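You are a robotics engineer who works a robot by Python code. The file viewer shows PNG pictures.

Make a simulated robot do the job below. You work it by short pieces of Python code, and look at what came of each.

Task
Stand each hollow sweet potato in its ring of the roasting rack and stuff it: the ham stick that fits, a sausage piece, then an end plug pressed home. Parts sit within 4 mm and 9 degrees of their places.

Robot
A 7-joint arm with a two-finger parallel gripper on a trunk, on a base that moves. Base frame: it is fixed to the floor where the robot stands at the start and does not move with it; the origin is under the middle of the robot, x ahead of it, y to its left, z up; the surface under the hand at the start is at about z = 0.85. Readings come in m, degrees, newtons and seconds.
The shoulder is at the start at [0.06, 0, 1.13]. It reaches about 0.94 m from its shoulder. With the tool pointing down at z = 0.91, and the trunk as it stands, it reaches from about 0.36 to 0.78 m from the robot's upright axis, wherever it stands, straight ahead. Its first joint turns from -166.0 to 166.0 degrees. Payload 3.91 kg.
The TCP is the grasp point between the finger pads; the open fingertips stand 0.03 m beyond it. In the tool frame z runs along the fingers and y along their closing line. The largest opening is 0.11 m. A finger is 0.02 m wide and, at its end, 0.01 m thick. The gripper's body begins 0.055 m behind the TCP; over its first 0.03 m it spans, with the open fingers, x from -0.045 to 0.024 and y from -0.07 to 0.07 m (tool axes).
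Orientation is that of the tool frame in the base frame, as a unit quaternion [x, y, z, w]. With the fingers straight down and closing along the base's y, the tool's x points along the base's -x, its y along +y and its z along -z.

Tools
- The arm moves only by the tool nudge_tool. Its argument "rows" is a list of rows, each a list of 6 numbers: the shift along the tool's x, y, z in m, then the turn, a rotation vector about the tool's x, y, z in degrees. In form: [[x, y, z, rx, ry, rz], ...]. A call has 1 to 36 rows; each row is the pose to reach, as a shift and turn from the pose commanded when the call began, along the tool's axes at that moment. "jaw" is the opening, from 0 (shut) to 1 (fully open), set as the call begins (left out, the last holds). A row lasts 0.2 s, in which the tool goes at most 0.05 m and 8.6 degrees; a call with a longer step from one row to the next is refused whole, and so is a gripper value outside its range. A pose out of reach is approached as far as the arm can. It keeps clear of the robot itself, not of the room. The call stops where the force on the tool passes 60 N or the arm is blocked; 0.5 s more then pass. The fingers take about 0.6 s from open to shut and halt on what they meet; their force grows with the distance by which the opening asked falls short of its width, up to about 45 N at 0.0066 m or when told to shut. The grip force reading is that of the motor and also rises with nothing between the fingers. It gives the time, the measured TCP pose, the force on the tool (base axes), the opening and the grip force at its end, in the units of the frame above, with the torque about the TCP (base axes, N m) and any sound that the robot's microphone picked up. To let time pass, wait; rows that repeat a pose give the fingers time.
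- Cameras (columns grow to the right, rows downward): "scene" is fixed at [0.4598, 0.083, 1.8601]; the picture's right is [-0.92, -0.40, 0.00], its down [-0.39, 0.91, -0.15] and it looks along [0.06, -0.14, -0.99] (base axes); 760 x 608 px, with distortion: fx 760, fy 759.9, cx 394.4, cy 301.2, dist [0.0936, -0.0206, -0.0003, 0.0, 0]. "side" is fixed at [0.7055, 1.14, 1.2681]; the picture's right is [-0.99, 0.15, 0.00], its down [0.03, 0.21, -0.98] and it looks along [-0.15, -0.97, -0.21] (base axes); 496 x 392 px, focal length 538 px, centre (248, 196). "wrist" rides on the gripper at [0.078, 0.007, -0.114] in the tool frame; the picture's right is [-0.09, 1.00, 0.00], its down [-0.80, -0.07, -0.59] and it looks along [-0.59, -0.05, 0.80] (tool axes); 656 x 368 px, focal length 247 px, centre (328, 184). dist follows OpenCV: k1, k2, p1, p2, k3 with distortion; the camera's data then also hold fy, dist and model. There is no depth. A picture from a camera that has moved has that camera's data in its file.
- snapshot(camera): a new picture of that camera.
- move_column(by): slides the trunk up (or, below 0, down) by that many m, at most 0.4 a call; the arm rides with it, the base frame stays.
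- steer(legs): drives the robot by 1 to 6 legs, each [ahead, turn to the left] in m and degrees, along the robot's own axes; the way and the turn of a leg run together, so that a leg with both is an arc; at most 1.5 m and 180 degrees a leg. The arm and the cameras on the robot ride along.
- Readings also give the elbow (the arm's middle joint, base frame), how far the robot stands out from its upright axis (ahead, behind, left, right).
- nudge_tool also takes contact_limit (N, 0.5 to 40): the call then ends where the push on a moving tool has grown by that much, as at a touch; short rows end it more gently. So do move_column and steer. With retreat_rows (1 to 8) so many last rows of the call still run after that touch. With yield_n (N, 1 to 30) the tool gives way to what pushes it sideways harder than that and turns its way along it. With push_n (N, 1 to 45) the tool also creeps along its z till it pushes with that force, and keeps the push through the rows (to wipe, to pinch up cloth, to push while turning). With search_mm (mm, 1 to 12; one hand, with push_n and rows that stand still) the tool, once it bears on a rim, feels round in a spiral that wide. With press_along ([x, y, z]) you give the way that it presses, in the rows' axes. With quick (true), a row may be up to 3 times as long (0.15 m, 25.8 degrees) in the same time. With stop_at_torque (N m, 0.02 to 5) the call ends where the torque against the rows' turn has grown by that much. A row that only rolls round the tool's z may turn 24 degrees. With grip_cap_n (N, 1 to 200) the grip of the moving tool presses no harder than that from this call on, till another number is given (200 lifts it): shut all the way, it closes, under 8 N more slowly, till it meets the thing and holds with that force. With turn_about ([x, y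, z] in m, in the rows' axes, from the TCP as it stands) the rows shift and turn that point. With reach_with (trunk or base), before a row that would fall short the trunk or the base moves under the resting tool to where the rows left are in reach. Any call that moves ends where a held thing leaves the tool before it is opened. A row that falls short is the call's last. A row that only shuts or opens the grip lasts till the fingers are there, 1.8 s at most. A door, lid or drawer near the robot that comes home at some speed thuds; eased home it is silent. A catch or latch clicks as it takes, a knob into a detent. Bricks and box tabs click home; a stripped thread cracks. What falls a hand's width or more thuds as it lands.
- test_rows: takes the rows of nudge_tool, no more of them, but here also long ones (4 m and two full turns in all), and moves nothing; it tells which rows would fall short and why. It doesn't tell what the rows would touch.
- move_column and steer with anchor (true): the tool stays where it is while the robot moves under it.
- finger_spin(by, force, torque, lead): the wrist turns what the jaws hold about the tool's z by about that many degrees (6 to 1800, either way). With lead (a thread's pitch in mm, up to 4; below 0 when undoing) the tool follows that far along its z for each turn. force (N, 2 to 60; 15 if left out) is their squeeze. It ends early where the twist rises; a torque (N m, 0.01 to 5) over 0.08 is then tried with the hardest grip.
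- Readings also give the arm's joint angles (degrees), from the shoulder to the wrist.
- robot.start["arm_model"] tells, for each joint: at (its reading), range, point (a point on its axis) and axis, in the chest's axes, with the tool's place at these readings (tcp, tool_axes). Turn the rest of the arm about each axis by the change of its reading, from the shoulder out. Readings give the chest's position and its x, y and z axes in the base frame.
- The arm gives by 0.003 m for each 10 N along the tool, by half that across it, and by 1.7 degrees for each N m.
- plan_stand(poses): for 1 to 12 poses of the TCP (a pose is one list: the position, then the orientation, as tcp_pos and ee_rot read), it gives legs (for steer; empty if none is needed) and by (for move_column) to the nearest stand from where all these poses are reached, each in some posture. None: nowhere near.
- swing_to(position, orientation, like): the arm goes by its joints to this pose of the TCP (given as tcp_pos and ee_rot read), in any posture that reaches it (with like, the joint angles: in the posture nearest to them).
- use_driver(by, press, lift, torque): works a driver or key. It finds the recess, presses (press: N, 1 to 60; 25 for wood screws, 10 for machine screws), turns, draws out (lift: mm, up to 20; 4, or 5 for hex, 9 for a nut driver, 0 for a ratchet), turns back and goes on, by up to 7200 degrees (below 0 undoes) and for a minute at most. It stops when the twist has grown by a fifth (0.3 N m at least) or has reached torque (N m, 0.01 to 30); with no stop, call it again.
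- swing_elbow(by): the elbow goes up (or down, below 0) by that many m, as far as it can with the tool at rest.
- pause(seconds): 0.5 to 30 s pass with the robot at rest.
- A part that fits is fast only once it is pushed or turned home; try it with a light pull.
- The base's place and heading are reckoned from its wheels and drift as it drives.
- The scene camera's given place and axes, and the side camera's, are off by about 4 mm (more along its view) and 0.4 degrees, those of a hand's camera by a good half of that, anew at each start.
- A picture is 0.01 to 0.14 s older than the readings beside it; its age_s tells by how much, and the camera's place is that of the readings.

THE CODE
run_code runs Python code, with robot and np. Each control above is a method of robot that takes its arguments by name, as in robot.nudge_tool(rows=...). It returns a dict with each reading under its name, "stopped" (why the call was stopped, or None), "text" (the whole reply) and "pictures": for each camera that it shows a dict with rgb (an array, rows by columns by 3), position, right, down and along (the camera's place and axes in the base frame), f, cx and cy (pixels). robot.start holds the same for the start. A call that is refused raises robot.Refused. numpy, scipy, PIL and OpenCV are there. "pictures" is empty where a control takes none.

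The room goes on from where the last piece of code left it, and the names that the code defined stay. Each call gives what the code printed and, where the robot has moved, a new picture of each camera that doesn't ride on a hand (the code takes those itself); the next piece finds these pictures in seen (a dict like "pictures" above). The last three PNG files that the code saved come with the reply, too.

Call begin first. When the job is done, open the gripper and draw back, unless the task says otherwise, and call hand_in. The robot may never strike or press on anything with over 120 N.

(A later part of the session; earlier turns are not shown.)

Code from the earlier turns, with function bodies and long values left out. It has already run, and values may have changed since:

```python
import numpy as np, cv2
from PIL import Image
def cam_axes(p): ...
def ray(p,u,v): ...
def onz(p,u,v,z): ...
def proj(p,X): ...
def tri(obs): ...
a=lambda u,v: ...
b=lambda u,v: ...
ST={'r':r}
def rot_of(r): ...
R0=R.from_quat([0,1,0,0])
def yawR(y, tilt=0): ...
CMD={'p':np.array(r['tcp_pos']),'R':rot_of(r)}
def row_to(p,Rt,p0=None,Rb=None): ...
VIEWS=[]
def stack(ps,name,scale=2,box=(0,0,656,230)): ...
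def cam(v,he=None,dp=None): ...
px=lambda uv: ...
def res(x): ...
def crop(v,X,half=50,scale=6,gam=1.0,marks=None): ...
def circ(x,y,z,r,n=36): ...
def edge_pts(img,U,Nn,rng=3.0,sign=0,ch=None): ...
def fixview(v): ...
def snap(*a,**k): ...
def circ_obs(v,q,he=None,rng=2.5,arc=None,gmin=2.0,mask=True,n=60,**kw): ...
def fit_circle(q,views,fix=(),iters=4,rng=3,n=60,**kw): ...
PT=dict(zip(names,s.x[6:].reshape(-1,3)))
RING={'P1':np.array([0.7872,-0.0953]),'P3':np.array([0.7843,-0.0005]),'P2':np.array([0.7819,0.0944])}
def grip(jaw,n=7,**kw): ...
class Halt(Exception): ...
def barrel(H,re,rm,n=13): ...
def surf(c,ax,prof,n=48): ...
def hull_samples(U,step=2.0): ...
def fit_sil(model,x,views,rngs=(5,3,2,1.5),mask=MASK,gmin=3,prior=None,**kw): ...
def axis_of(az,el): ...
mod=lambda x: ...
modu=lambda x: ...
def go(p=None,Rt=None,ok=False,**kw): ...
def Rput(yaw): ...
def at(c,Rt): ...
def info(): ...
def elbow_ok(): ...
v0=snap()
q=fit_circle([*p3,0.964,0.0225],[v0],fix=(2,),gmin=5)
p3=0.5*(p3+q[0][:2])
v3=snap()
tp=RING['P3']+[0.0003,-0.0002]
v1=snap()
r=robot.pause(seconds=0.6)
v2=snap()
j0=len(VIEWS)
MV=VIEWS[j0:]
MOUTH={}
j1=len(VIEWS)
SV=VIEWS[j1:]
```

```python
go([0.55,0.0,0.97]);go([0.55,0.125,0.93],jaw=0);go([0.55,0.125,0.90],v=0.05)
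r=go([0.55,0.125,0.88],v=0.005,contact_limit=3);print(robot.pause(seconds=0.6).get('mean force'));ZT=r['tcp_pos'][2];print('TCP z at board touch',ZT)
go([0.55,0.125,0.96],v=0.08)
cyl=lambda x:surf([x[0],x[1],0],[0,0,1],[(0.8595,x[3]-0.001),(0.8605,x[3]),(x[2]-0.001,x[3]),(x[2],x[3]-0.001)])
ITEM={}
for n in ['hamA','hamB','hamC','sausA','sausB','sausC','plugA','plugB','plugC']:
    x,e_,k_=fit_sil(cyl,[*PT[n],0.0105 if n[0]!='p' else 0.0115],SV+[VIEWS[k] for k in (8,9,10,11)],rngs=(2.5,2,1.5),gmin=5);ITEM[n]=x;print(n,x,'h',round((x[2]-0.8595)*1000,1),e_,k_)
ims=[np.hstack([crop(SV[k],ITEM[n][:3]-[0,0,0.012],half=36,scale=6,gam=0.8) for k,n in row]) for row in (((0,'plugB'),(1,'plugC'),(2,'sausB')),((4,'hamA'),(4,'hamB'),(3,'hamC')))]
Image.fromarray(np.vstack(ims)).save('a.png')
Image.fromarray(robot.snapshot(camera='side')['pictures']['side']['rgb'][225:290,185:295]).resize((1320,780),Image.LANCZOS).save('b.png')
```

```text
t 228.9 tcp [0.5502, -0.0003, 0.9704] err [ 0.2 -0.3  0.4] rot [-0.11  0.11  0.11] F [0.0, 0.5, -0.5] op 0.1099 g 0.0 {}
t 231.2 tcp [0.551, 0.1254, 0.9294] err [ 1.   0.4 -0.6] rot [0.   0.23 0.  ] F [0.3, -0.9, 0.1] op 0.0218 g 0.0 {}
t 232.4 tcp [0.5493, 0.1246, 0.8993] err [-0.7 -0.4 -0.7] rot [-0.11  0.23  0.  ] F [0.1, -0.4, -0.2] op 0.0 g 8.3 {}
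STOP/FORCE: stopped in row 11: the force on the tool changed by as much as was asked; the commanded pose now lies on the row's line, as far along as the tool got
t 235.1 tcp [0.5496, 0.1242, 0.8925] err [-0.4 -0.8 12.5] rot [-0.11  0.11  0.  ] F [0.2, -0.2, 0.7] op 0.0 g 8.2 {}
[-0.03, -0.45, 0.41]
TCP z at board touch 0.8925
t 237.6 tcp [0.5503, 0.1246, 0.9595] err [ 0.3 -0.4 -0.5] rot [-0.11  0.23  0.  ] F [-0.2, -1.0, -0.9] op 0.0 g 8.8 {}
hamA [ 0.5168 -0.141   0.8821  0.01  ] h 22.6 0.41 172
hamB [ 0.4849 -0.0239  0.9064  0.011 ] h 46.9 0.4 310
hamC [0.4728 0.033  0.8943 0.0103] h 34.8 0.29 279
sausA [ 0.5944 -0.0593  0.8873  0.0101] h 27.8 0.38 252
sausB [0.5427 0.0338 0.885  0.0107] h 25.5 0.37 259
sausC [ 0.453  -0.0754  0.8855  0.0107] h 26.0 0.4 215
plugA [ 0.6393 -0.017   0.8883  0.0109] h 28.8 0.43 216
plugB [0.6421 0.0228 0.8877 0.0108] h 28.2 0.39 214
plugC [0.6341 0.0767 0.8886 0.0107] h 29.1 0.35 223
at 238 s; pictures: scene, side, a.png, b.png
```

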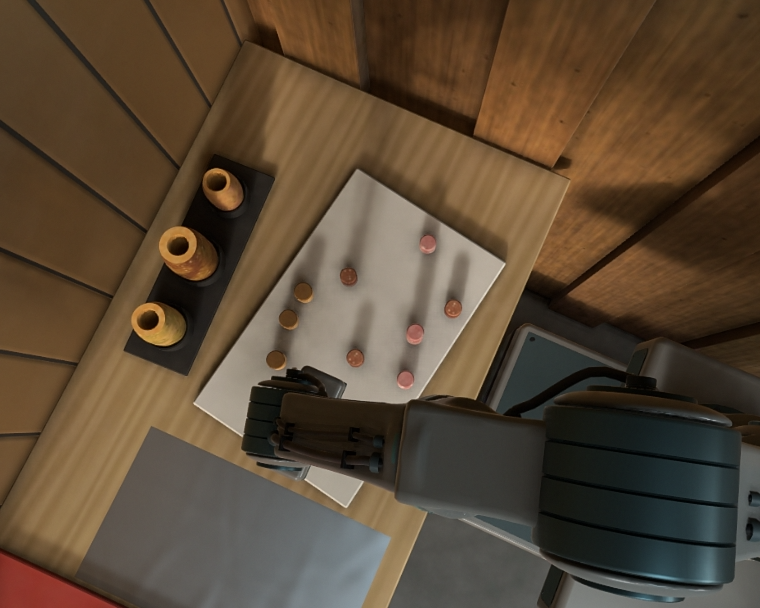

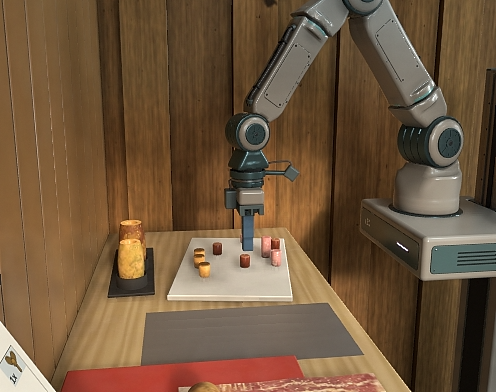

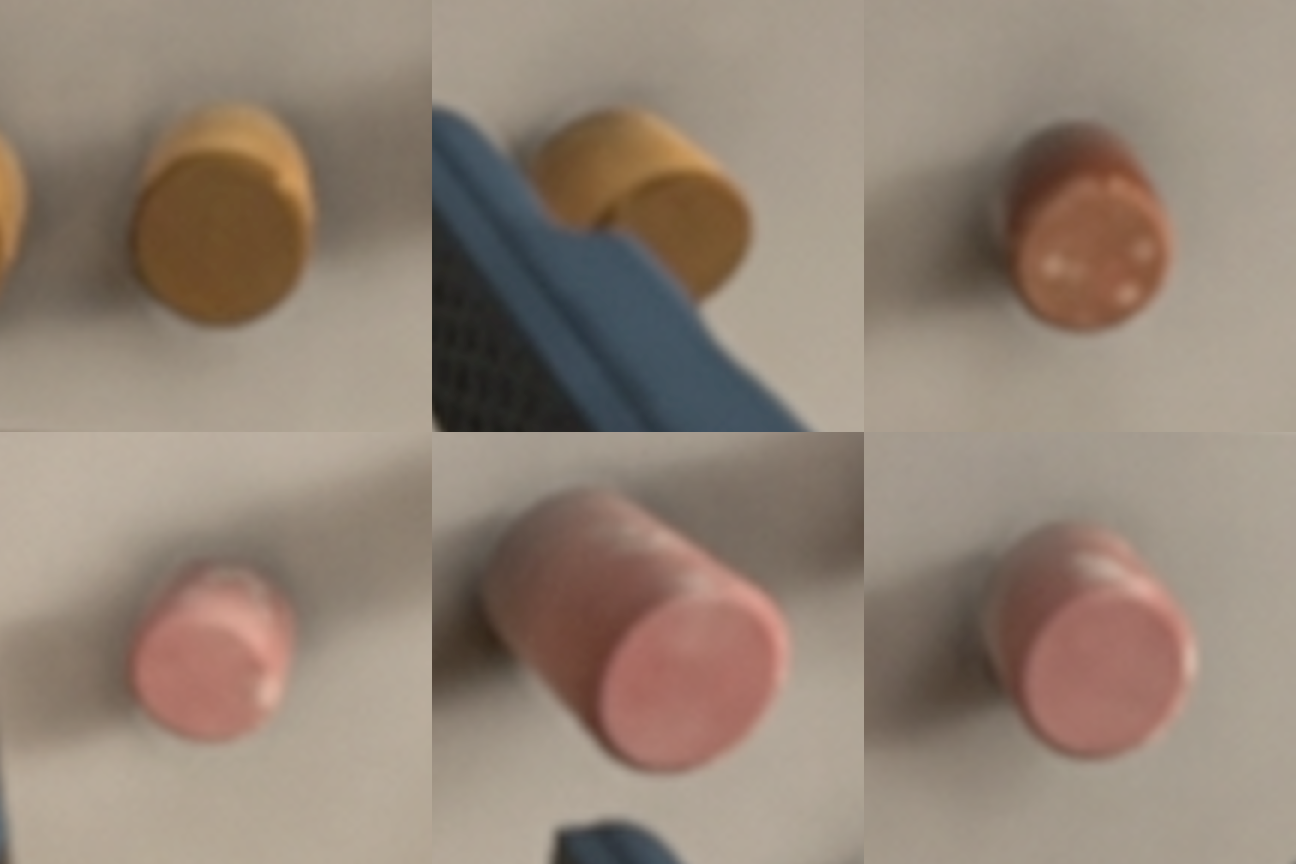

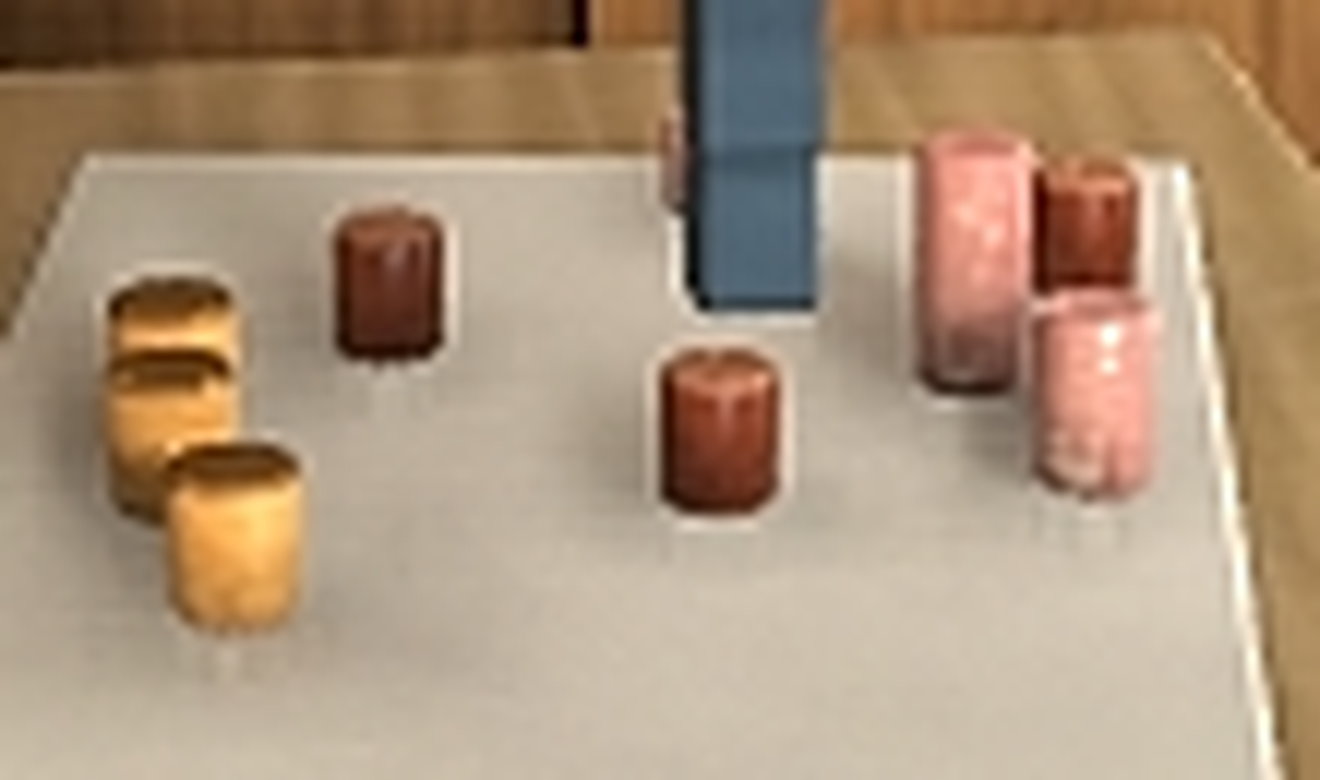

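```python
ZT=0.8925;ZB=0.860   # TCP z with tips on the board; board height as the camera sees it
HGT=dict(hamA=0.0198,hamC=0.0333,hamB=0.0468,sausA=0.0250,sausB=0.0250,sausC=0.0250,plugA=0.027,plugB=0.027,plugC=0.027)
RAD={n:(0.0105 if n[0]!='p' else 0.0113) for n in HGT}
MOUTH={'P1':np.array([0.7875,-0.0953,0.9330,0.0172]),'P2':np.array([0.7826,0.0938,0.9463,0.0198]),'P3':np.array([0.7854,-0.0007,0.9600,0.0225])}
BODY=np.zeros((368,656),np.uint8);cv2.fillPoly(BODY,[np.array([(0,368),(130,220),(507,194),(535,210),(656,368)],np.int32)],1)
def mask_for(v,op,extra=None,dil=2):
    m=BODY.copy();c=cam(v);sets=[]
    for s in (-1,1):
        for t,z0,z1 in ((0.0105,0.005,0.031),(0.017,-0.055,0.012)):
            sets.append(v['cmd_p']+v['cmd_R'].apply([[x,s*y,z] for x in (-0.0105,0.0105) for y in (op/2,op/2+t) for z in (z0,z1)]))
    for W in sets+([extra] if extra is not None else []):
        cv2.fillConvexPoly(m,cv2.convexHull(np.round(proj(c,W)).astype(np.int32)),1)
    return cv2.dilate(m,np.ones((2*dil+1,2*dil+1),np.uint8))
def piece(n,x,y,zb,r=None):
    r=RAD[n] if r is None else r;h=HGT[n];rb=r-(0.001 if n[0]!='p' else 0.0018)
    return surf([x,y,zb],[0,0,1],[(0,rb),(0.001 if n[0]!='p' else 0.006,r),(h-0.001,r),(h,r-0.001)],n=36)
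def overlay(v,X,models=(),marks=None,half=45,scale=6,gam=0.8):
    im=crop(v,X,half=half,scale=scale,gam=gam,marks=marks);c=cam(v);o=np.round(proj(c,X)[0])-half
    for W in models:
        for q in hull_samples(proj(c,W),2.5)[0]: cv2.circle(im,tuple(np.round((q-o+.5)*scale-.5).astype(int).tolist()),1,(0,255,0),-1)
    return im
HELD={}
def pick(n,g,op=0.040,cap=28,Rt=R0):
    x,y=ITEM[n][:2];ims=[]
    go([x,y,max(CMD['p'][2],0.96)],Rt,jaw=op/0.11,v=0.15)
    go([x,y,ZT+HGT[n]+0.010],v=0.08,hold=2);v=snap()
    f,e_,k_=fit_sil(lambda q:piece(n,q[0],q[1],ZB,q[2]),[x,y,RAD[n]],[v],mask=mask_for(v,ST['r']['opening']),rngs=(3,2,1.5),gmin=5)
    print('seen',f,'shift mm',(f[:2]-[x,y])*1000,e_,k_)
    if np.linalg.norm(f[:2]-[x,y])>0.003: raise Halt('piece is elsewhere')
    x,y=f[:2];ims.append(overlay(v,[x,y,ZB+HGT[n]/2],[piece(n,x,y,ZB,f[2])]))
    r=go([x,y,ZT+g],v=0.025,contact_limit=4)
    if r['stopped']: raise Halt('touch')
    grip(0,7,grip_cap_n=cap);go([x,y,ZT+g+0.005],v=0.02,hold=2);v=snap()
    m=mask_for(v,ST['r']['opening'],dil=1);zb=ZB+0.005
    f,e_,k_=fit_sil(lambda q:piece(n,q[0],y,zb,f[2]),[x],[v],mask=m,rngs=(2.5,1.5),gmin=4)
    print('in hand dx mm',(f[0]-x)*1000,e_,k_)
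    ims.append(overlay(v,[x,y,zb+HGT[n]/2],[piece(n,f[0],y,zb)]))
    HELD.clear();HELD.update(n=n,g=g,dx=f[0]-x,dzb=zb-(ZT+g+0.005))
    return ims
ims=pick('hamB',0.030);Image.fromarray(np.hstack(ims)).save('a.png');print(HELD)
```

```text
t 239.6 tcp [0.4856, -0.0236, 0.9599] err [ 0.7  0.3 -0.1] rot [0.   0.23 0.  ] F [-0.8, 0.3, 0.2] op 0.0398 g 0.0 {}
t 240.5 tcp [0.4847, -0.024, 0.9489] err [-0.2 -0.1 -0.4] rot [-0.11  0.23  0.  ] F [-0.5, -0.4, -0.8] op 0.0398 g 0.1 {}
seen [ 0.4856 -0.024   0.0111] shift mm [ 0.7373 -0.1357] 0.18 58
t 242.1 tcp [0.4856, -0.0243, 0.923] err [-0.  -0.3  0.5] rot [-0.11  0.23  0.  ] F [0.5, -0.4, -0.2] op 0.0398 g 0.0 {}
grip None op 0.0194 g 25.5 F [-0.05, -0.07, 0.14] []
t 245.2 tcp [0.4839, -0.024, 0.9269] err [-1.7  0.  -0.6] rot [-0.11  0.23  0.  ] F [0.2, 0.4, 0.8] op 0.0194 g 25.2 {}
in hand dx mm 0.08580800345292516 0.41 35
{'n': 'hamB', 'g': 0.03, 'dx': np.float64(8.580800345292516e-05), 'dzb': -0.0625}
at 245 s; pictures: scene, side, a.png
```

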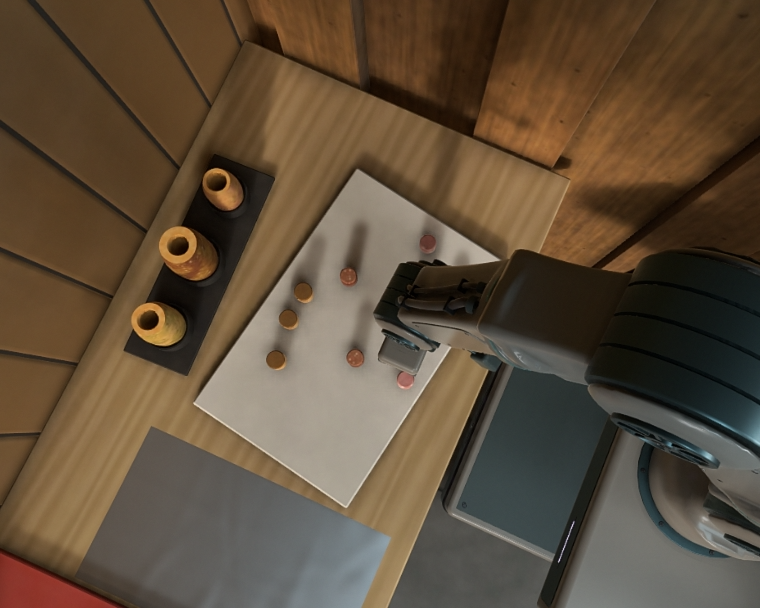

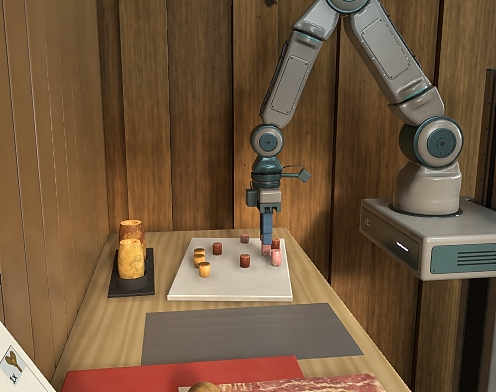

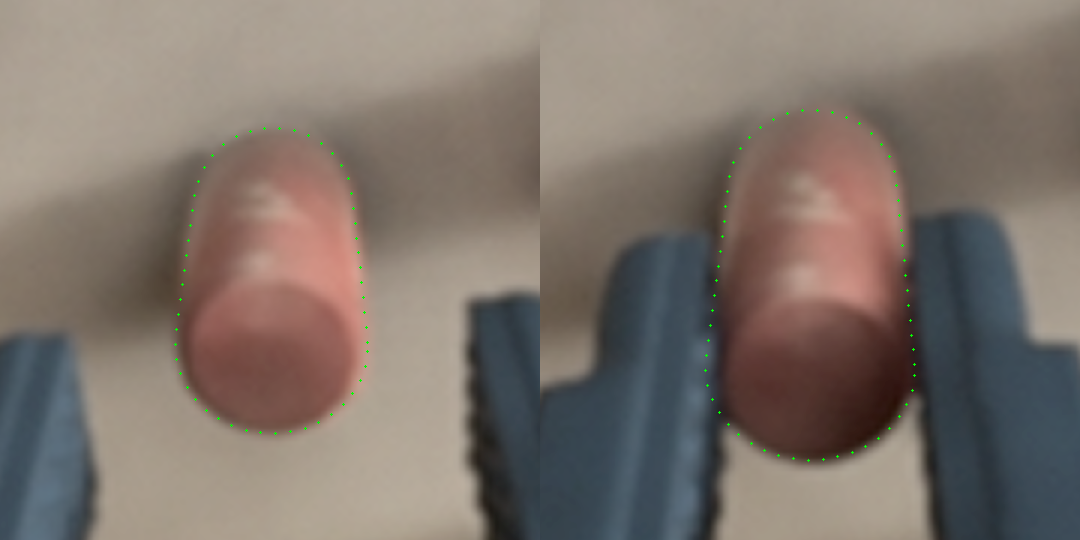

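```python
DY=0.0005
def held_model(p): return piece(HELD['n'],p[0]+HELD['dx'],p[1]+DY,p[2]+HELD['dzb'])
def bring(P,via,clear=0.036,gap=0.006):
    M=MOUTH[P];zc=ZT+HELD['g']+clear;ims=[]
    go([*CMD['p'][:2],zc],v=0.05)
    for w in via: go([*w,zc],v=0.08)
    go([0.715,M[1],zc],v=0.08)
    zh=M[2]-HELD['dzb']
    go([0.722,M[1],zh+0.018],v=0.08)
    t=np.array([M[0]-HELD['dx'],M[1]-DY])
    go([*t,zh+0.018],v=0.06,hold=2)
    for dz in (0.018,gap):
        if dz==gap: go([*t,zh+dz],v=0.02,hold=2,contact_limit=4)
        v=snap();W=held_model(v['cmd_p']);m=mask_for(v,ST['r']['opening'],extra=W,dil=2)
        q,e_,k_=fit_circle(M,[v],fix=(2,3),gmin=4,mask=m,rng=2.5,n=90);print('mouth seen',q[:2],'shift mm',(q[:2]-M[:2])*1000,e_,k_)
        ims.append(overlay(v,M[:3]+[0,0,0.008],[W],marks=[(circ(*q),(255,0,0)),(circ(*q[:3],0.012),(0,0,255))],half=55,scale=5))
        if np.linalg.norm(q[:2]-M[:2])<0.003 and k_>20: t=np.array([q[0]-HELD['dx'],q[1]-DY])
    HELD.update(t=t,zh=zh,P=P);return ims
ims=bring('P3',[(0.55,-0.105),(0.68,-0.08)]);Image.fromarray(np.hstack(ims)).save('a.png');print(HELD)
Image.fromarray(robot.snapshot(camera='side')['pictures']['side']['rgb'][170:260,95:175]).resize((800,900),Image.LANCZOS).save('b.png')
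```

```text
t 246.7 tcp [0.4852, -0.0235, 0.9597] err [-0.2  0.5  1.2] rot [-0.11  0.23  0.  ] F [-0.1, 0.2, 0.7] op 0.0194 g 25.2 {}
t 248.8 tcp [0.5503, -0.1042, 0.9588] err [0.3 0.8 0.3] rot [-0.11  0.34 -0.11] F [0.3, 0.0, -0.4] op 0.0194 g 25.6 {}
t 251.5 tcp [0.6808, -0.0805, 0.9583] err [ 0.8 -0.5 -0.2] rot [-0.11 -0.23  0.  ] F [0.3, -0.1, -0.7] op 0.0194 g 25.5 {}
t 253.6 tcp [0.716, -0.0018, 0.9585] err [ 1.  -1.1  0. ] rot [-0.11 -0.11  0.  ] F [0.2, -0.6, -0.3] op 0.0194 g 25.7 {}
t 255.5 tcp [0.7215, 0.0002, 1.0403] err [-0.5  0.9 -0.2] rot [-0.11 -0.11  0.  ] F [0.2, -0.1, -0.1] op 0.0194 g 25.4 {}
t 257.6 tcp [0.7853, -0.0019, 1.0396] err [-0.  -0.7 -0.9] rot [-0.11 -0.11  0.  ] F [-0.1, 0.4, -0.4] op 0.0194 g 25.6 {}
mouth seen [ 0.7862 -0.0008] shift mm [ 0.799  -0.0699] 0.44 56
t 258.8 tcp [0.7875, -0.0009, 1.028] err [ 1.4  0.4 -0.5] rot [-0.11 -0.11  0.  ] F [-0.2, -0.4, -0.5] op 0.0194 g 25.4 {}
mouth seen [ 0.7857 -0.0013] shift mm [ 0.2597 -0.5908] 0.37 50
{'n': 'hamB', 'g': 0.03, 'dx': np.float64(8.580800345292516e-05), 'dzb': -0.0625, 't': array([ 0.7856, -0.0018]), 'zh': np.float64(1.0225), 'P': 'P3'}
at 259 s; pictures: scene, side, a.png, b.png
```

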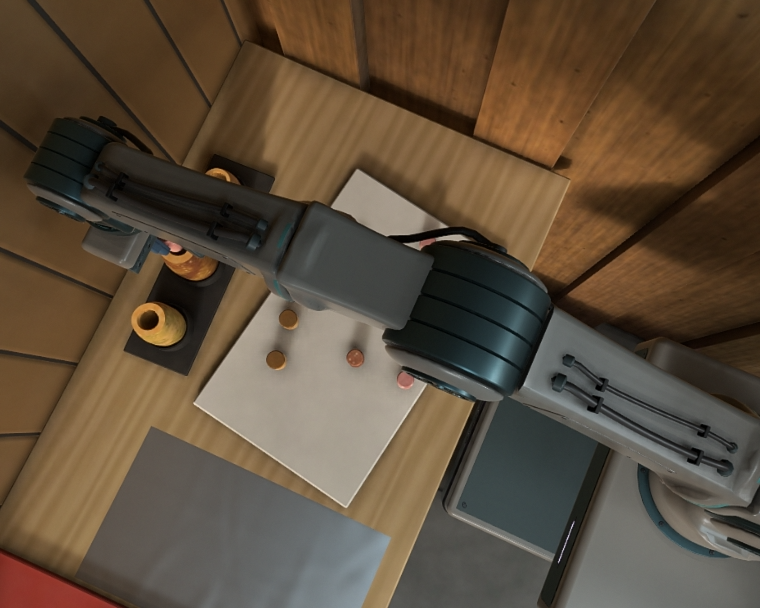

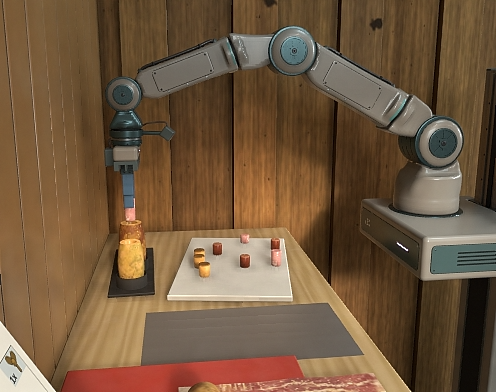

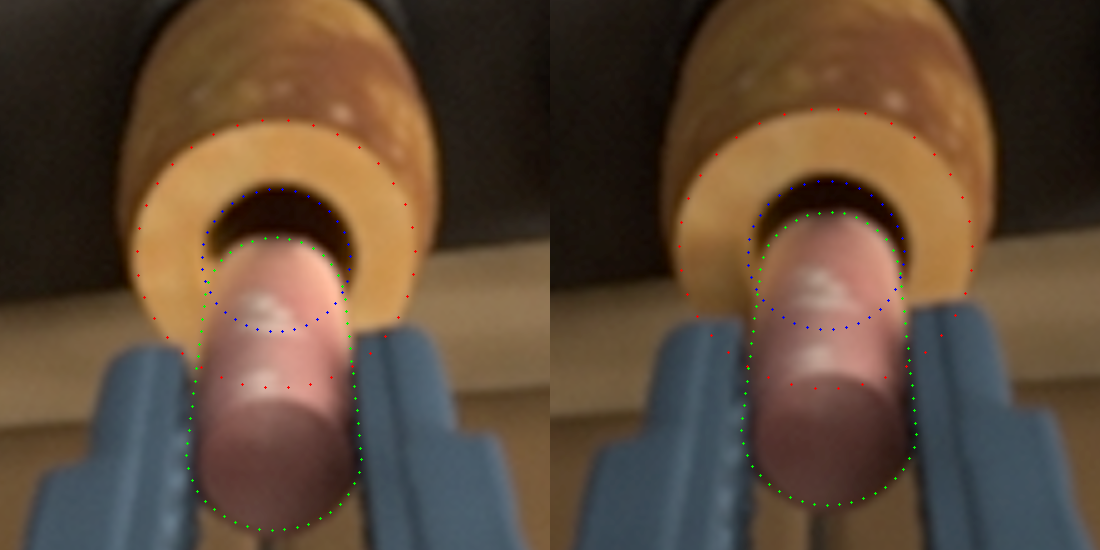

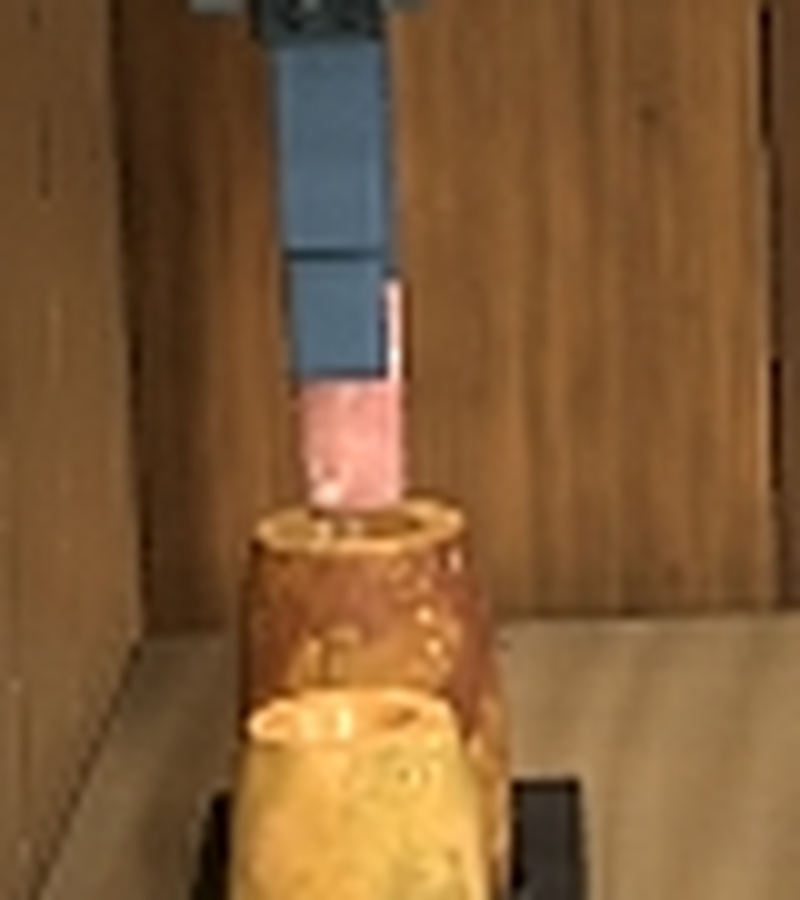

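```python
def lower(margin=0.002,lim=3):
    zt=HELD['zh']-HELD['g']+margin
    go([*HELD['t'],HELD['zh']+0.004],v=0.015,contact_limit=lim)
    r=go([*HELD['t'],zt],v=0.01,contact_limit=lim,hold=3)
    print('depth mm',round((HELD['zh']-CMD['p'][2])*1000,1),'of',round((HELD['zh']-zt)*1000,1),'mean F',r.get('mean force'))
    v=snap();return r,overlay(v,MOUTH[HELD['P']][:3],half=55,scale=5)
HELD['t']=HELD['t']+[-0.0003,0.0002]
r,im=lower();Image.fromarray(im).save('a.png')
Image.fromarray(robot.snapshot(camera='side')['pictures']['side']['rgb'][170:260,95:175]).resize((800,900),Image.LANCZOS).save('b.png')
```

```text
t 259.4 tcp [0.7842, -0.0006, 1.0268] err [-1.1  1.   0.3] rot [-0.11 -0.11  0.  ] F [0.3, 0.9, -0.6] op 0.0194 g 25.2 {}
t 263.6 tcp [0.7851, -0.0022, 0.9949] err [-0.2 -0.6  0.4] rot [-0.11 -0.11  0.  ] F [-0.1, 0.0, -1.1] op 0.0194 g 25.6 {}
depth mm 28.0 of 28.0 mean F [0.12, -0.29, -0.31]
at 264 s; pictures: scene, side, a.png, b.png
```

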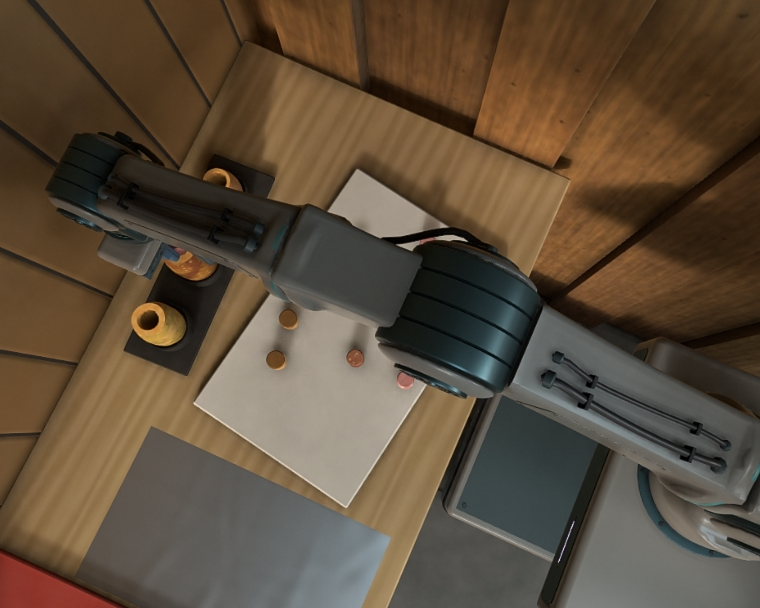

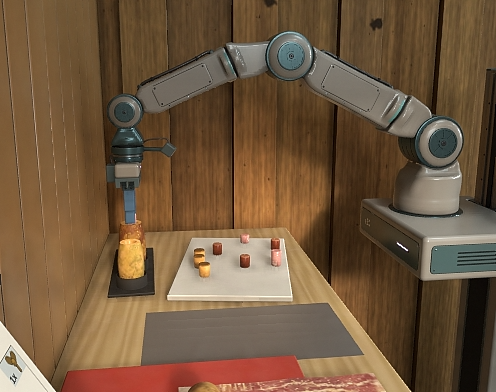

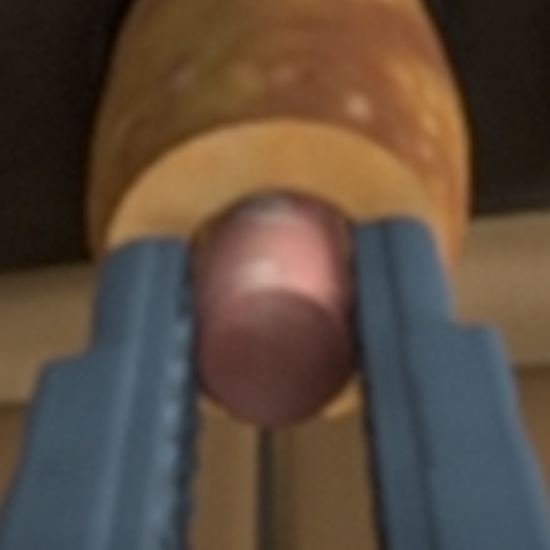

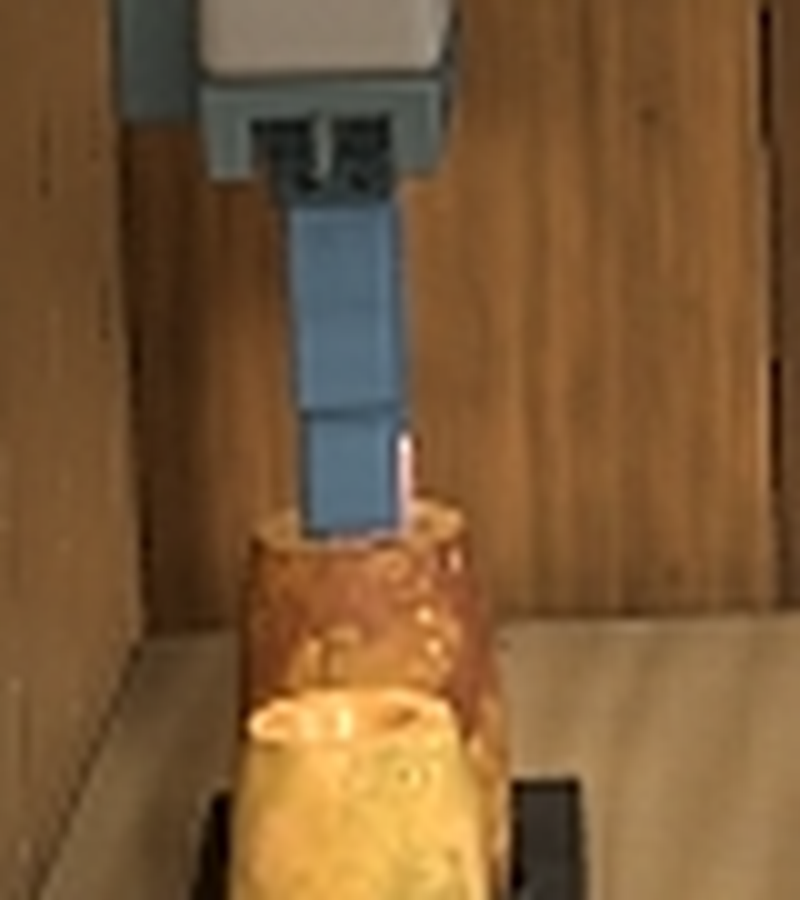

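```python
def release(P,op=0.034):
    r=grip(op/0.11,5);print([l for l in r['text'].split('\n') if not any(l.startswith(k) for k in ('clock','tcp','ee_','ft_','mean','mom','open','grip','joint','elbow','trunk','robot','stands','chest'))])
    go([*CMD['p'][:2],CMD['p'][2]+0.02],v=0.05)
def peek(P,z=1.075,x=0.795):
    M=MOUTH[P];go([x,M[1]-0.007,z],R0,v=0.08,hold=2);v=snap();return v,crop(v,M[:3],half=26,scale=10,gam=0.5)
release('P3');print(robot.test_rows(rows=[row_to([0.795,-0.1,1.075],R0),row_to([0.795,0.09,1.075],R0)])['text'])
v,im=peek('P3');Image.fromarray(im).save('a.png');info()
```

```text
grip None op 0.0345 g 0.0 F [-0.23, -0.13, 0.04] []
[]
t 266.3 tcp [0.7868, -0.0004, 1.0141] err [ 1.5  1.3 -0.4] rot [-0.11 -0.23  0.  ] F [-0.5, 0.3, 0.4] op 0.0345 g 0.0 {}
every row is in reach
t 268.2 tcp [0.7969, -0.0074, 1.0739] err [ 1.9  0.3 -1.1] rot [-0.11 -0.11  0.  ] F [0.0, 0.1, 0.4] op 0.0345 g 0.1 {}
  j [0.3, 54.4, -0.8, 48.3, 0.7, 77.2, -0.9] elbow [0.4437, -0.0038, 1.3173] out [0.786, 0.25, 0.258, 0.258]
at 268 s; pictures: scene, side, a.png
```

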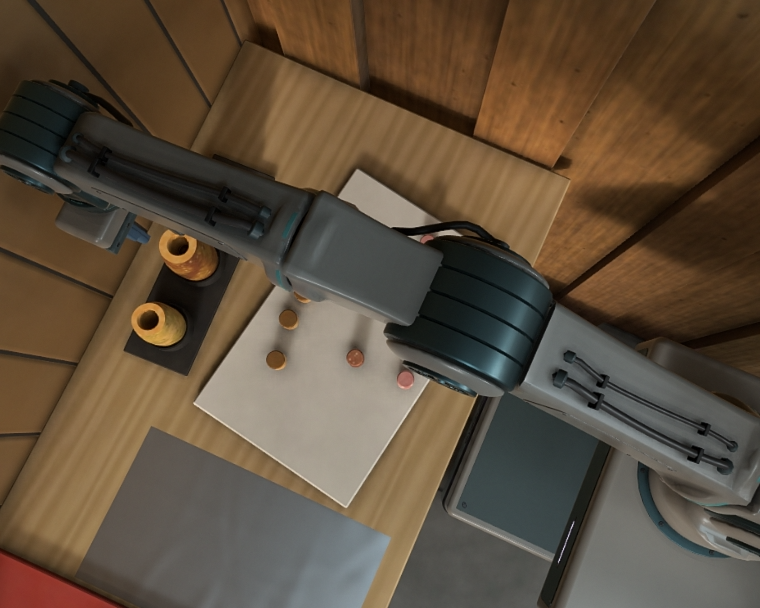

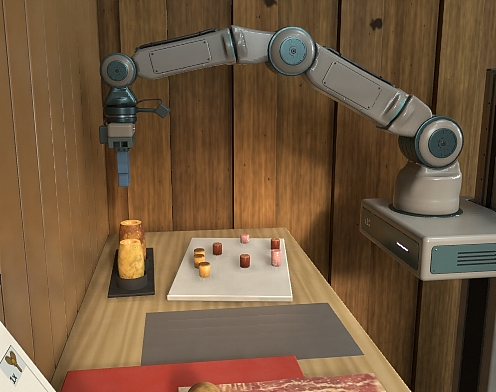

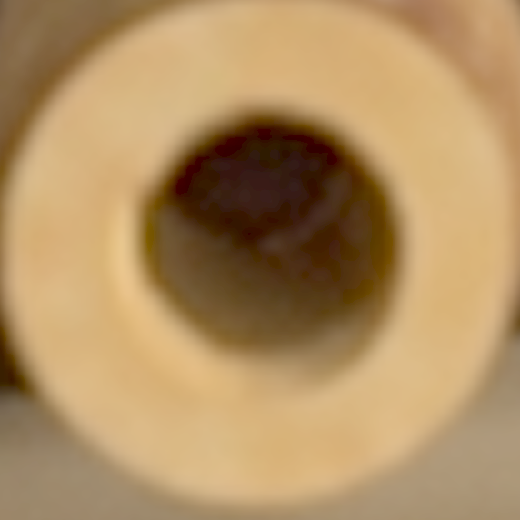

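```python
def depth_img(v,P,ds=(0.01,0.02,0.03,0.04,0.05,0.06),half=26,scale=12,gam=0.5):
    M=MOUTH[P];q=fit_circle(M,[v],fix=(2,3),gmin=4,mask=None,rng=2.5)[0]
    im=np.ascontiguousarray(crop(v,q[:3],half=half,scale=scale,gam=gam));c=cam(v);o=np.round(proj(c,q[:3])[0])-half
    for d in ds:
        u=(proj(c,[q[0]+0.0105,q[1],q[2]-d])[0]-o+.5)*scale-.5;u=tuple(np.round(u).astype(int).tolist())
        cv2.line(im,(u[0]-6,u[1]),(u[0]+6,u[1]),(0,255,0),1);cv2.putText(im,str(int(d*1000)),(u[0]+150,u[1]+5),0,0.5,(0,60,255),1)
    return im
imd=depth_img(v,'P3');Image.fromarray(imd).save('b.png')
go([0.70,0.0,1.04])
ims=pick('hamC',0.019);ims2=bring('P2',[(0.53,0.105),(0.67,0.135)])
Image.fromarray(np.hstack([i[:540,:540] for i in ims+ims2[1:]])).save('a.png');print(HELD)
```

```text
t 270.2 tcp [0.7002, -0.0008, 1.0403] err [ 0.2 -0.8  0.3] rot [-0.11 -0.23  0.  ] F [-0.6, 0.5, -0.5] op 0.0345 g 0.1 {}
t 272.6 tcp [0.471, 0.0321, 1.0395] err [-1.8 -0.9 -0.5] rot [-0.11 -0.23  0.  ] F [0.1, -0.2, 0.9] op 0.0405 g 0.0 {}
t 274.9 tcp [0.4727, 0.0338, 0.9358] err [-0.1  0.8  0. ] rot [-0.11 -0.23  0.  ] F [-0.3, -0.3, 0.7] op 0.0405 g 0.1 {}
seen [0.4734 0.0341 0.0109] shift mm [0.6224 1.1622] 0.29 52
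t 276.3 tcp [0.4721, 0.034, 0.9127] err [-1.3 -0.1  1.2] rot [-0.11 -0.11  0.  ] F [0.7, 0.1, 0.5] op 0.0405 g 0.1 {}
grip None op 0.0194 g 26.3 F [0.23, -0.05, 0.26] []
t 279.6 tcp [0.4724, 0.0352, 0.9161] err [-1.   1.1 -0.4] rot [-0.11 -0.11  0.  ] F [-0.2, -0.6, -0.1] op 0.0194 g 26.2 {}
in hand dx mm 0.013549242715793497 0.31 30
t 281.1 tcp [0.4725, 0.0343, 0.9461] err [-0.8  0.  -1.4] rot [-0.11 -0.11  0.  ] F [-0.1, 0.2, -0.5] op 0.0194 g 26.5 {}
t 283.3 tcp [0.5289, 0.1048, 0.9483] err [-1.1 -0.2  0.8] rot [-0.11 -0.11  0.  ] F [0.6, -0.3, -0.4] op 0.0194 g 26.0 {}
t 286.0 tcp [0.6691, 0.1333, 0.9472] err [-0.9 -1.7 -0.3] rot [-0.11 -0.11  0.  ] F [-0.2, 1.1, -0.2] op 0.0194 g 26.5 {}
t 287.4 tcp [0.7164, 0.0936, 0.9474] err [ 1.4 -0.2 -0.1] rot [-0.11 -0.11  0.  ] F [-0.1, -0.1, -0.2] op 0.0194 g 25.9 {}
t 289.3 tcp [0.7236, 0.0945, 1.0171] err [1.6 0.7 1.3] rot [-0.11 -0.11  0.  ] F [-1.0, -0.1, 0.2] op 0.0194 g 26.4 {}
t 291.4 tcp [0.782, 0.0929, 1.0157] err [-0.6 -0.4 -0.1] rot [-0.11 -0.11  0.  ] F [0.4, -0.2, 0.2] op 0.0194 g 26.0 {}
mouth seen [0.7831 0.0933] shift mm [ 0.4877 -0.5264] 0.12 41
t 292.8 tcp [0.7825, 0.0939, 1.0021] err [-0.6  1.1 -1.7] rot [-0.11 -0.11  0.  ] F [-1.1, -0.4, 0.3] op 0.0194 g 26.3 {}
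mouth seen [0.7829 0.0926] shift mm [ 0.3234 -1.2172] 0.15 38
{'n': 'hamC', 'g': 0.019, 'dx': np.float64(1.3549242715793497e-05), 'dzb': -0.05149999999999999, 't': array([0.7829, 0.0921]), 'zh': np.float64(0.9978), 'P': 'P2'}
at 293 s; pictures: scene, side, b.png, a.png
```

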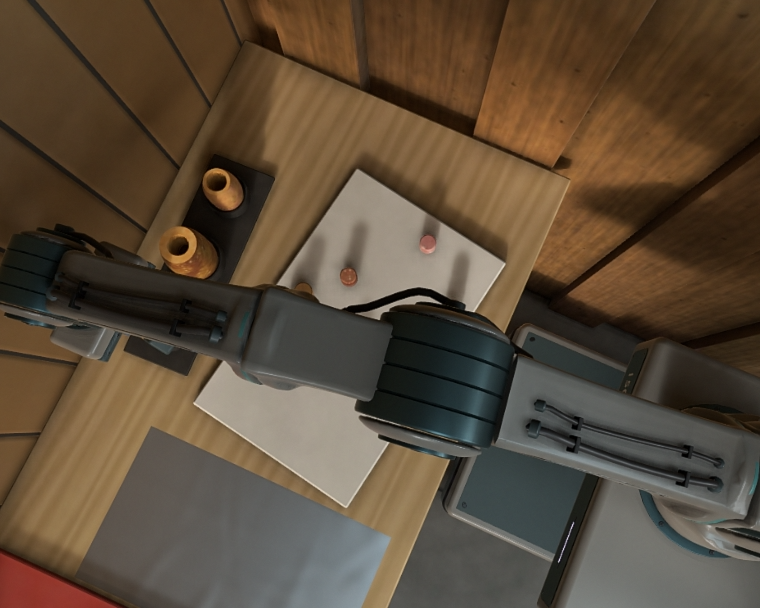

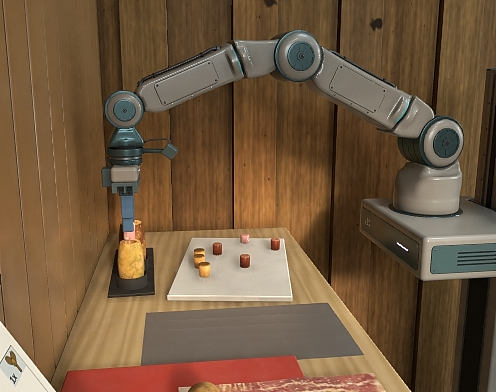

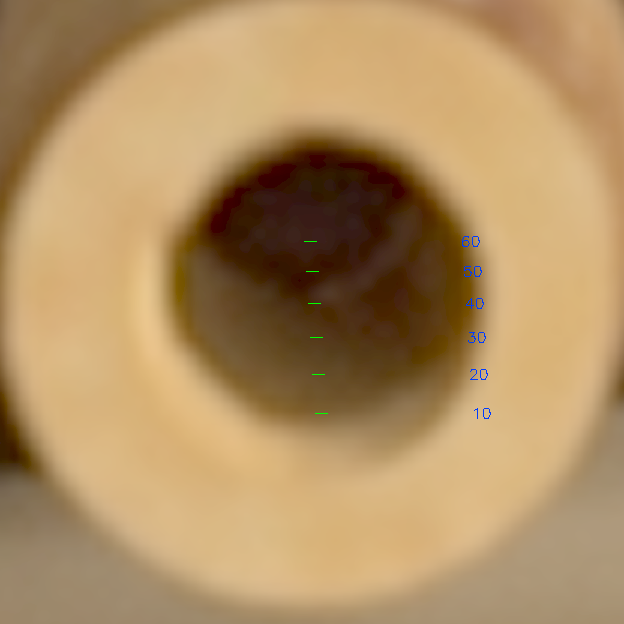

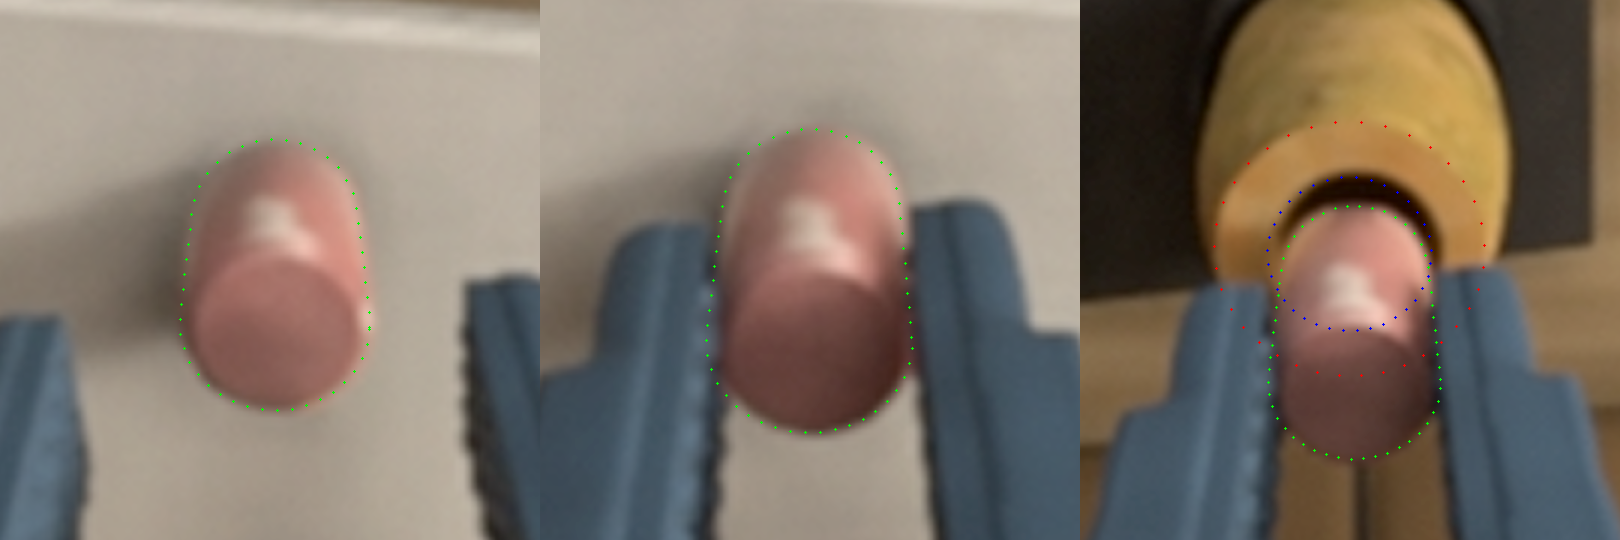

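```python
HELD['t']=np.array([0.7828,0.0927])
r,im=lower()
if not r['stopped']:
    release('P2');v,_=peek('P2');Image.fromarray(depth_img(v,'P2')).save('b.png')
Image.fromarray(im).save('a.png')
```

```text
t 293.7 tcp [0.7832, 0.0937, 1.0007] err [ 0.4  1.  -1.1] rot [-0.11 -0.11  0.  ] F [0.2, -1.0, -0.1] op 0.0194 g 26.2 {}
t 296.7 tcp [0.7835, 0.0932, 0.9806] err [ 0.7  0.5 -0.2] rot [-0.11 -0.11  0.  ] F [-0.6, -0.2, 0.6] op 0.0194 g 26.4 {}
depth mm 17.0 of 17.0 mean F [-0.4, 0.54, 0.23]
grip None op 0.0343 g 0.0 F [-0.03, 0.24, -0.04] []
[]
t 298.9 tcp [0.7826, 0.0925, 1.001] err [-0.3 -0.3  0.2] rot [-0.11 -0.11  0.  ] F [-0.2, -0.2, -0.4] op 0.0343 g 0.0 {}
t 300.8 tcp [0.7956, 0.0859, 1.0757] err [ 0.6 -0.9  0.7] rot [-0.11 -0.11  0.  ] F [0.0, 0.5, -0.3] op 0.0343 g 0.1 {}
at 301 s; pictures: scene, side, b.png, a.png
```

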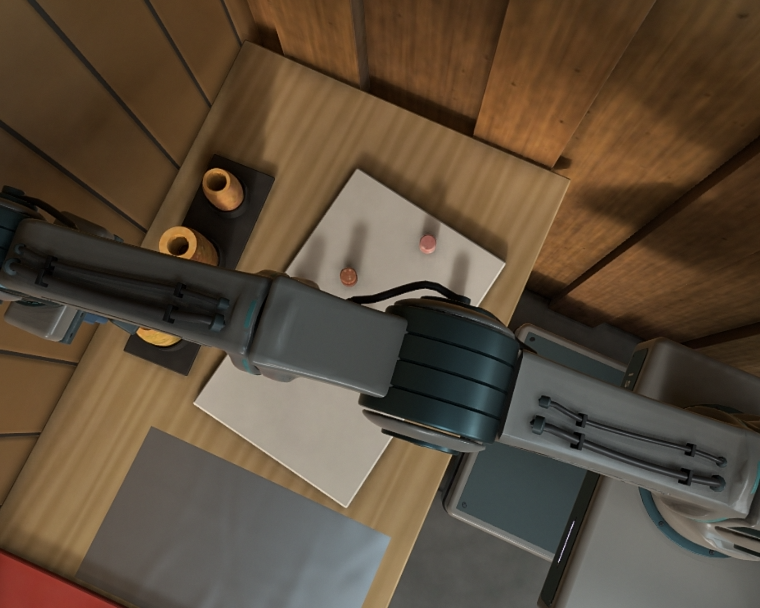

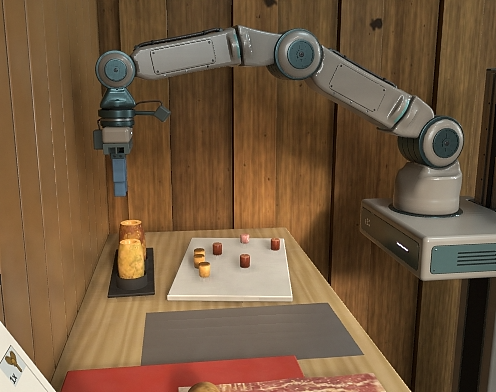

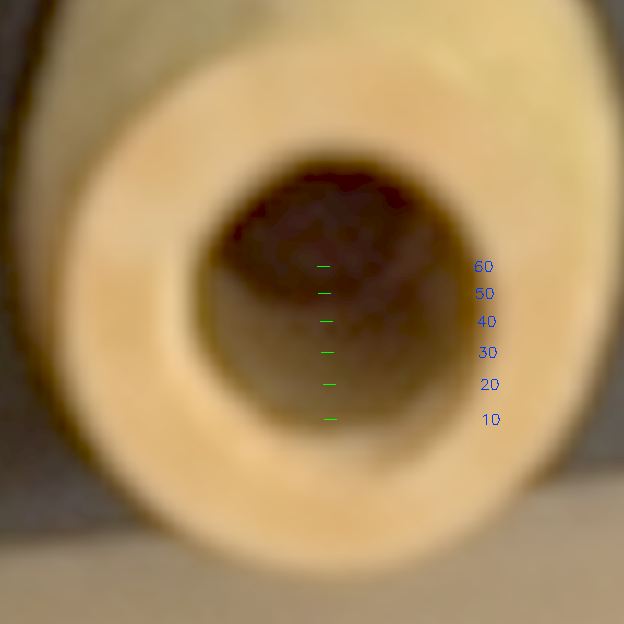

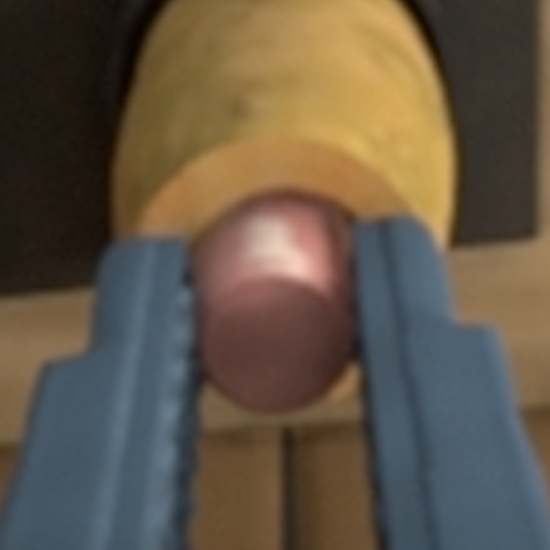

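```python
go([0.70,0.05,1.04]);go([0.60,-0.05,1.0],v=0.15)
ims=pick('hamA',0.009);info();ims2=bring('P1',[(0.66,-0.12)],clear=0.02)
Image.fromarray(np.hstack([i[:540,:540] for i in ims+ims2[1:]])).save('a.png');print(HELD)
```

```text
t 302.6 tcp [0.7004, 0.0494, 1.0397] err [ 0.4 -0.6 -0.3] rot [-0.11 -0.11  0.  ] F [0.0, -0.5, 0.1] op 0.0343 g 0.1 {}
t 304.3 tcp [0.5994, -0.049, 0.9999] err [-0.6  1.  -0.1] rot [-0.11 -0.11  0.  ] F [-0.4, 0.2, 0.4] op 0.0343 g 0.2 {}
t 306.1 tcp [0.5176, -0.1408, 0.9998] err [ 0.8  0.2 -0.2] rot [-0.11 -0.11  0.  ] F [-0.5, -0.1, 0.4] op 0.0403 g 0.2 {}
t 308.0 tcp [0.5173, -0.1428, 0.9228] err [ 0.5 -1.8  0.5] rot [-0.11 -0.11  0.  ] F [0.0, 0.2, -0.4] op 0.0403 g 0.1 {}
seen [ 0.518  -0.1412  0.0107] shift mm [ 1.1964 -0.1793] 0.25 43
t 309.4 tcp [0.5174, -0.142, 0.903] err [-0.6 -0.8  1.5] rot [-0.11 -0.11  0.  ] F [0.1, -0.2, -0.4] op 0.0403 g 0.1 {}
grip None op 0.0192 g 25.2 F [-0.04, -0.05, -0.08] []
t 312.7 tcp [0.5169, -0.1409, 0.9059] err [-1.1  0.3 -0.6] rot [-0.11 -0.11  0.  ] F [0.9, 0.0, 0.2] op 0.0192 g 25.4 {}
in hand dx mm 0.20892491352775266 0.4 28
  j [18.3, 35.7, -1.3, 120.6, 1.9, 23.7, -21.0] elbow [0.3578, -0.079, 1.4149] out [0.52, 0.25, 0.258, 0.258]
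t 313.5 tcp [0.5182, -0.1413, 0.9215] err [ 0.3 -0.1  0. ] rot [-0.11 -0.11  0.  ] F [0.0, 0.0, 0.4] op 0.0192 g 26.0 {}
t 315.9 tcp [0.6604, -0.1197, 0.9217] err [0.4 0.3 0.2] rot [0. 0. 0.] F [-0.5, -0.1, 0.6] op 0.0192 g 25.3 {}
t 317.5 tcp [0.7149, -0.0963, 0.9206] err [-0.1 -1.  -0.9] rot [ 0.   -0.11  0.  ] F [-0.8, -0.8, -0.4] op 0.0192 g 25.5 {}
t 319.2 tcp [0.7212, -0.096, 0.9914] err [-0.8 -0.7 -1.1] rot [ 0.   -0.11  0.  ] F [0.2, -0.4, 0.1] op 0.0192 g 25.6 {}
t 321.3 tcp [0.7879, -0.0953, 0.9924] err [ 0.6  0.5 -0.1] rot [ 0.   -0.11  0.  ] F [0.5, 0.4, 0.3] op 0.0192 g 25.5 {}
mouth seen [ 0.787  -0.0956] shift mm [-0.5002 -0.2543] 0.11 35
t 322.6 tcp [0.7879, -0.0951, 0.9811] err [1.1 1.  0.6] rot [ 0.   -0.11  0.  ] F [-0.4, -0.2, -0.2] op 0.0192 g 26.0 {}
mouth seen [ 0.7869 -0.0954] shift mm [-0.5566 -0.0722] 0.09 31
{'n': 'hamA', 'g': 0.009, 'dx': np.float64(0.00020892491352775266), 'dzb': -0.04149999999999998, 't': array([ 0.7867, -0.0959]), 'zh': np.float64(0.9745), 'P': 'P1'}
at 323 s; pictures: scene, side, a.png
```

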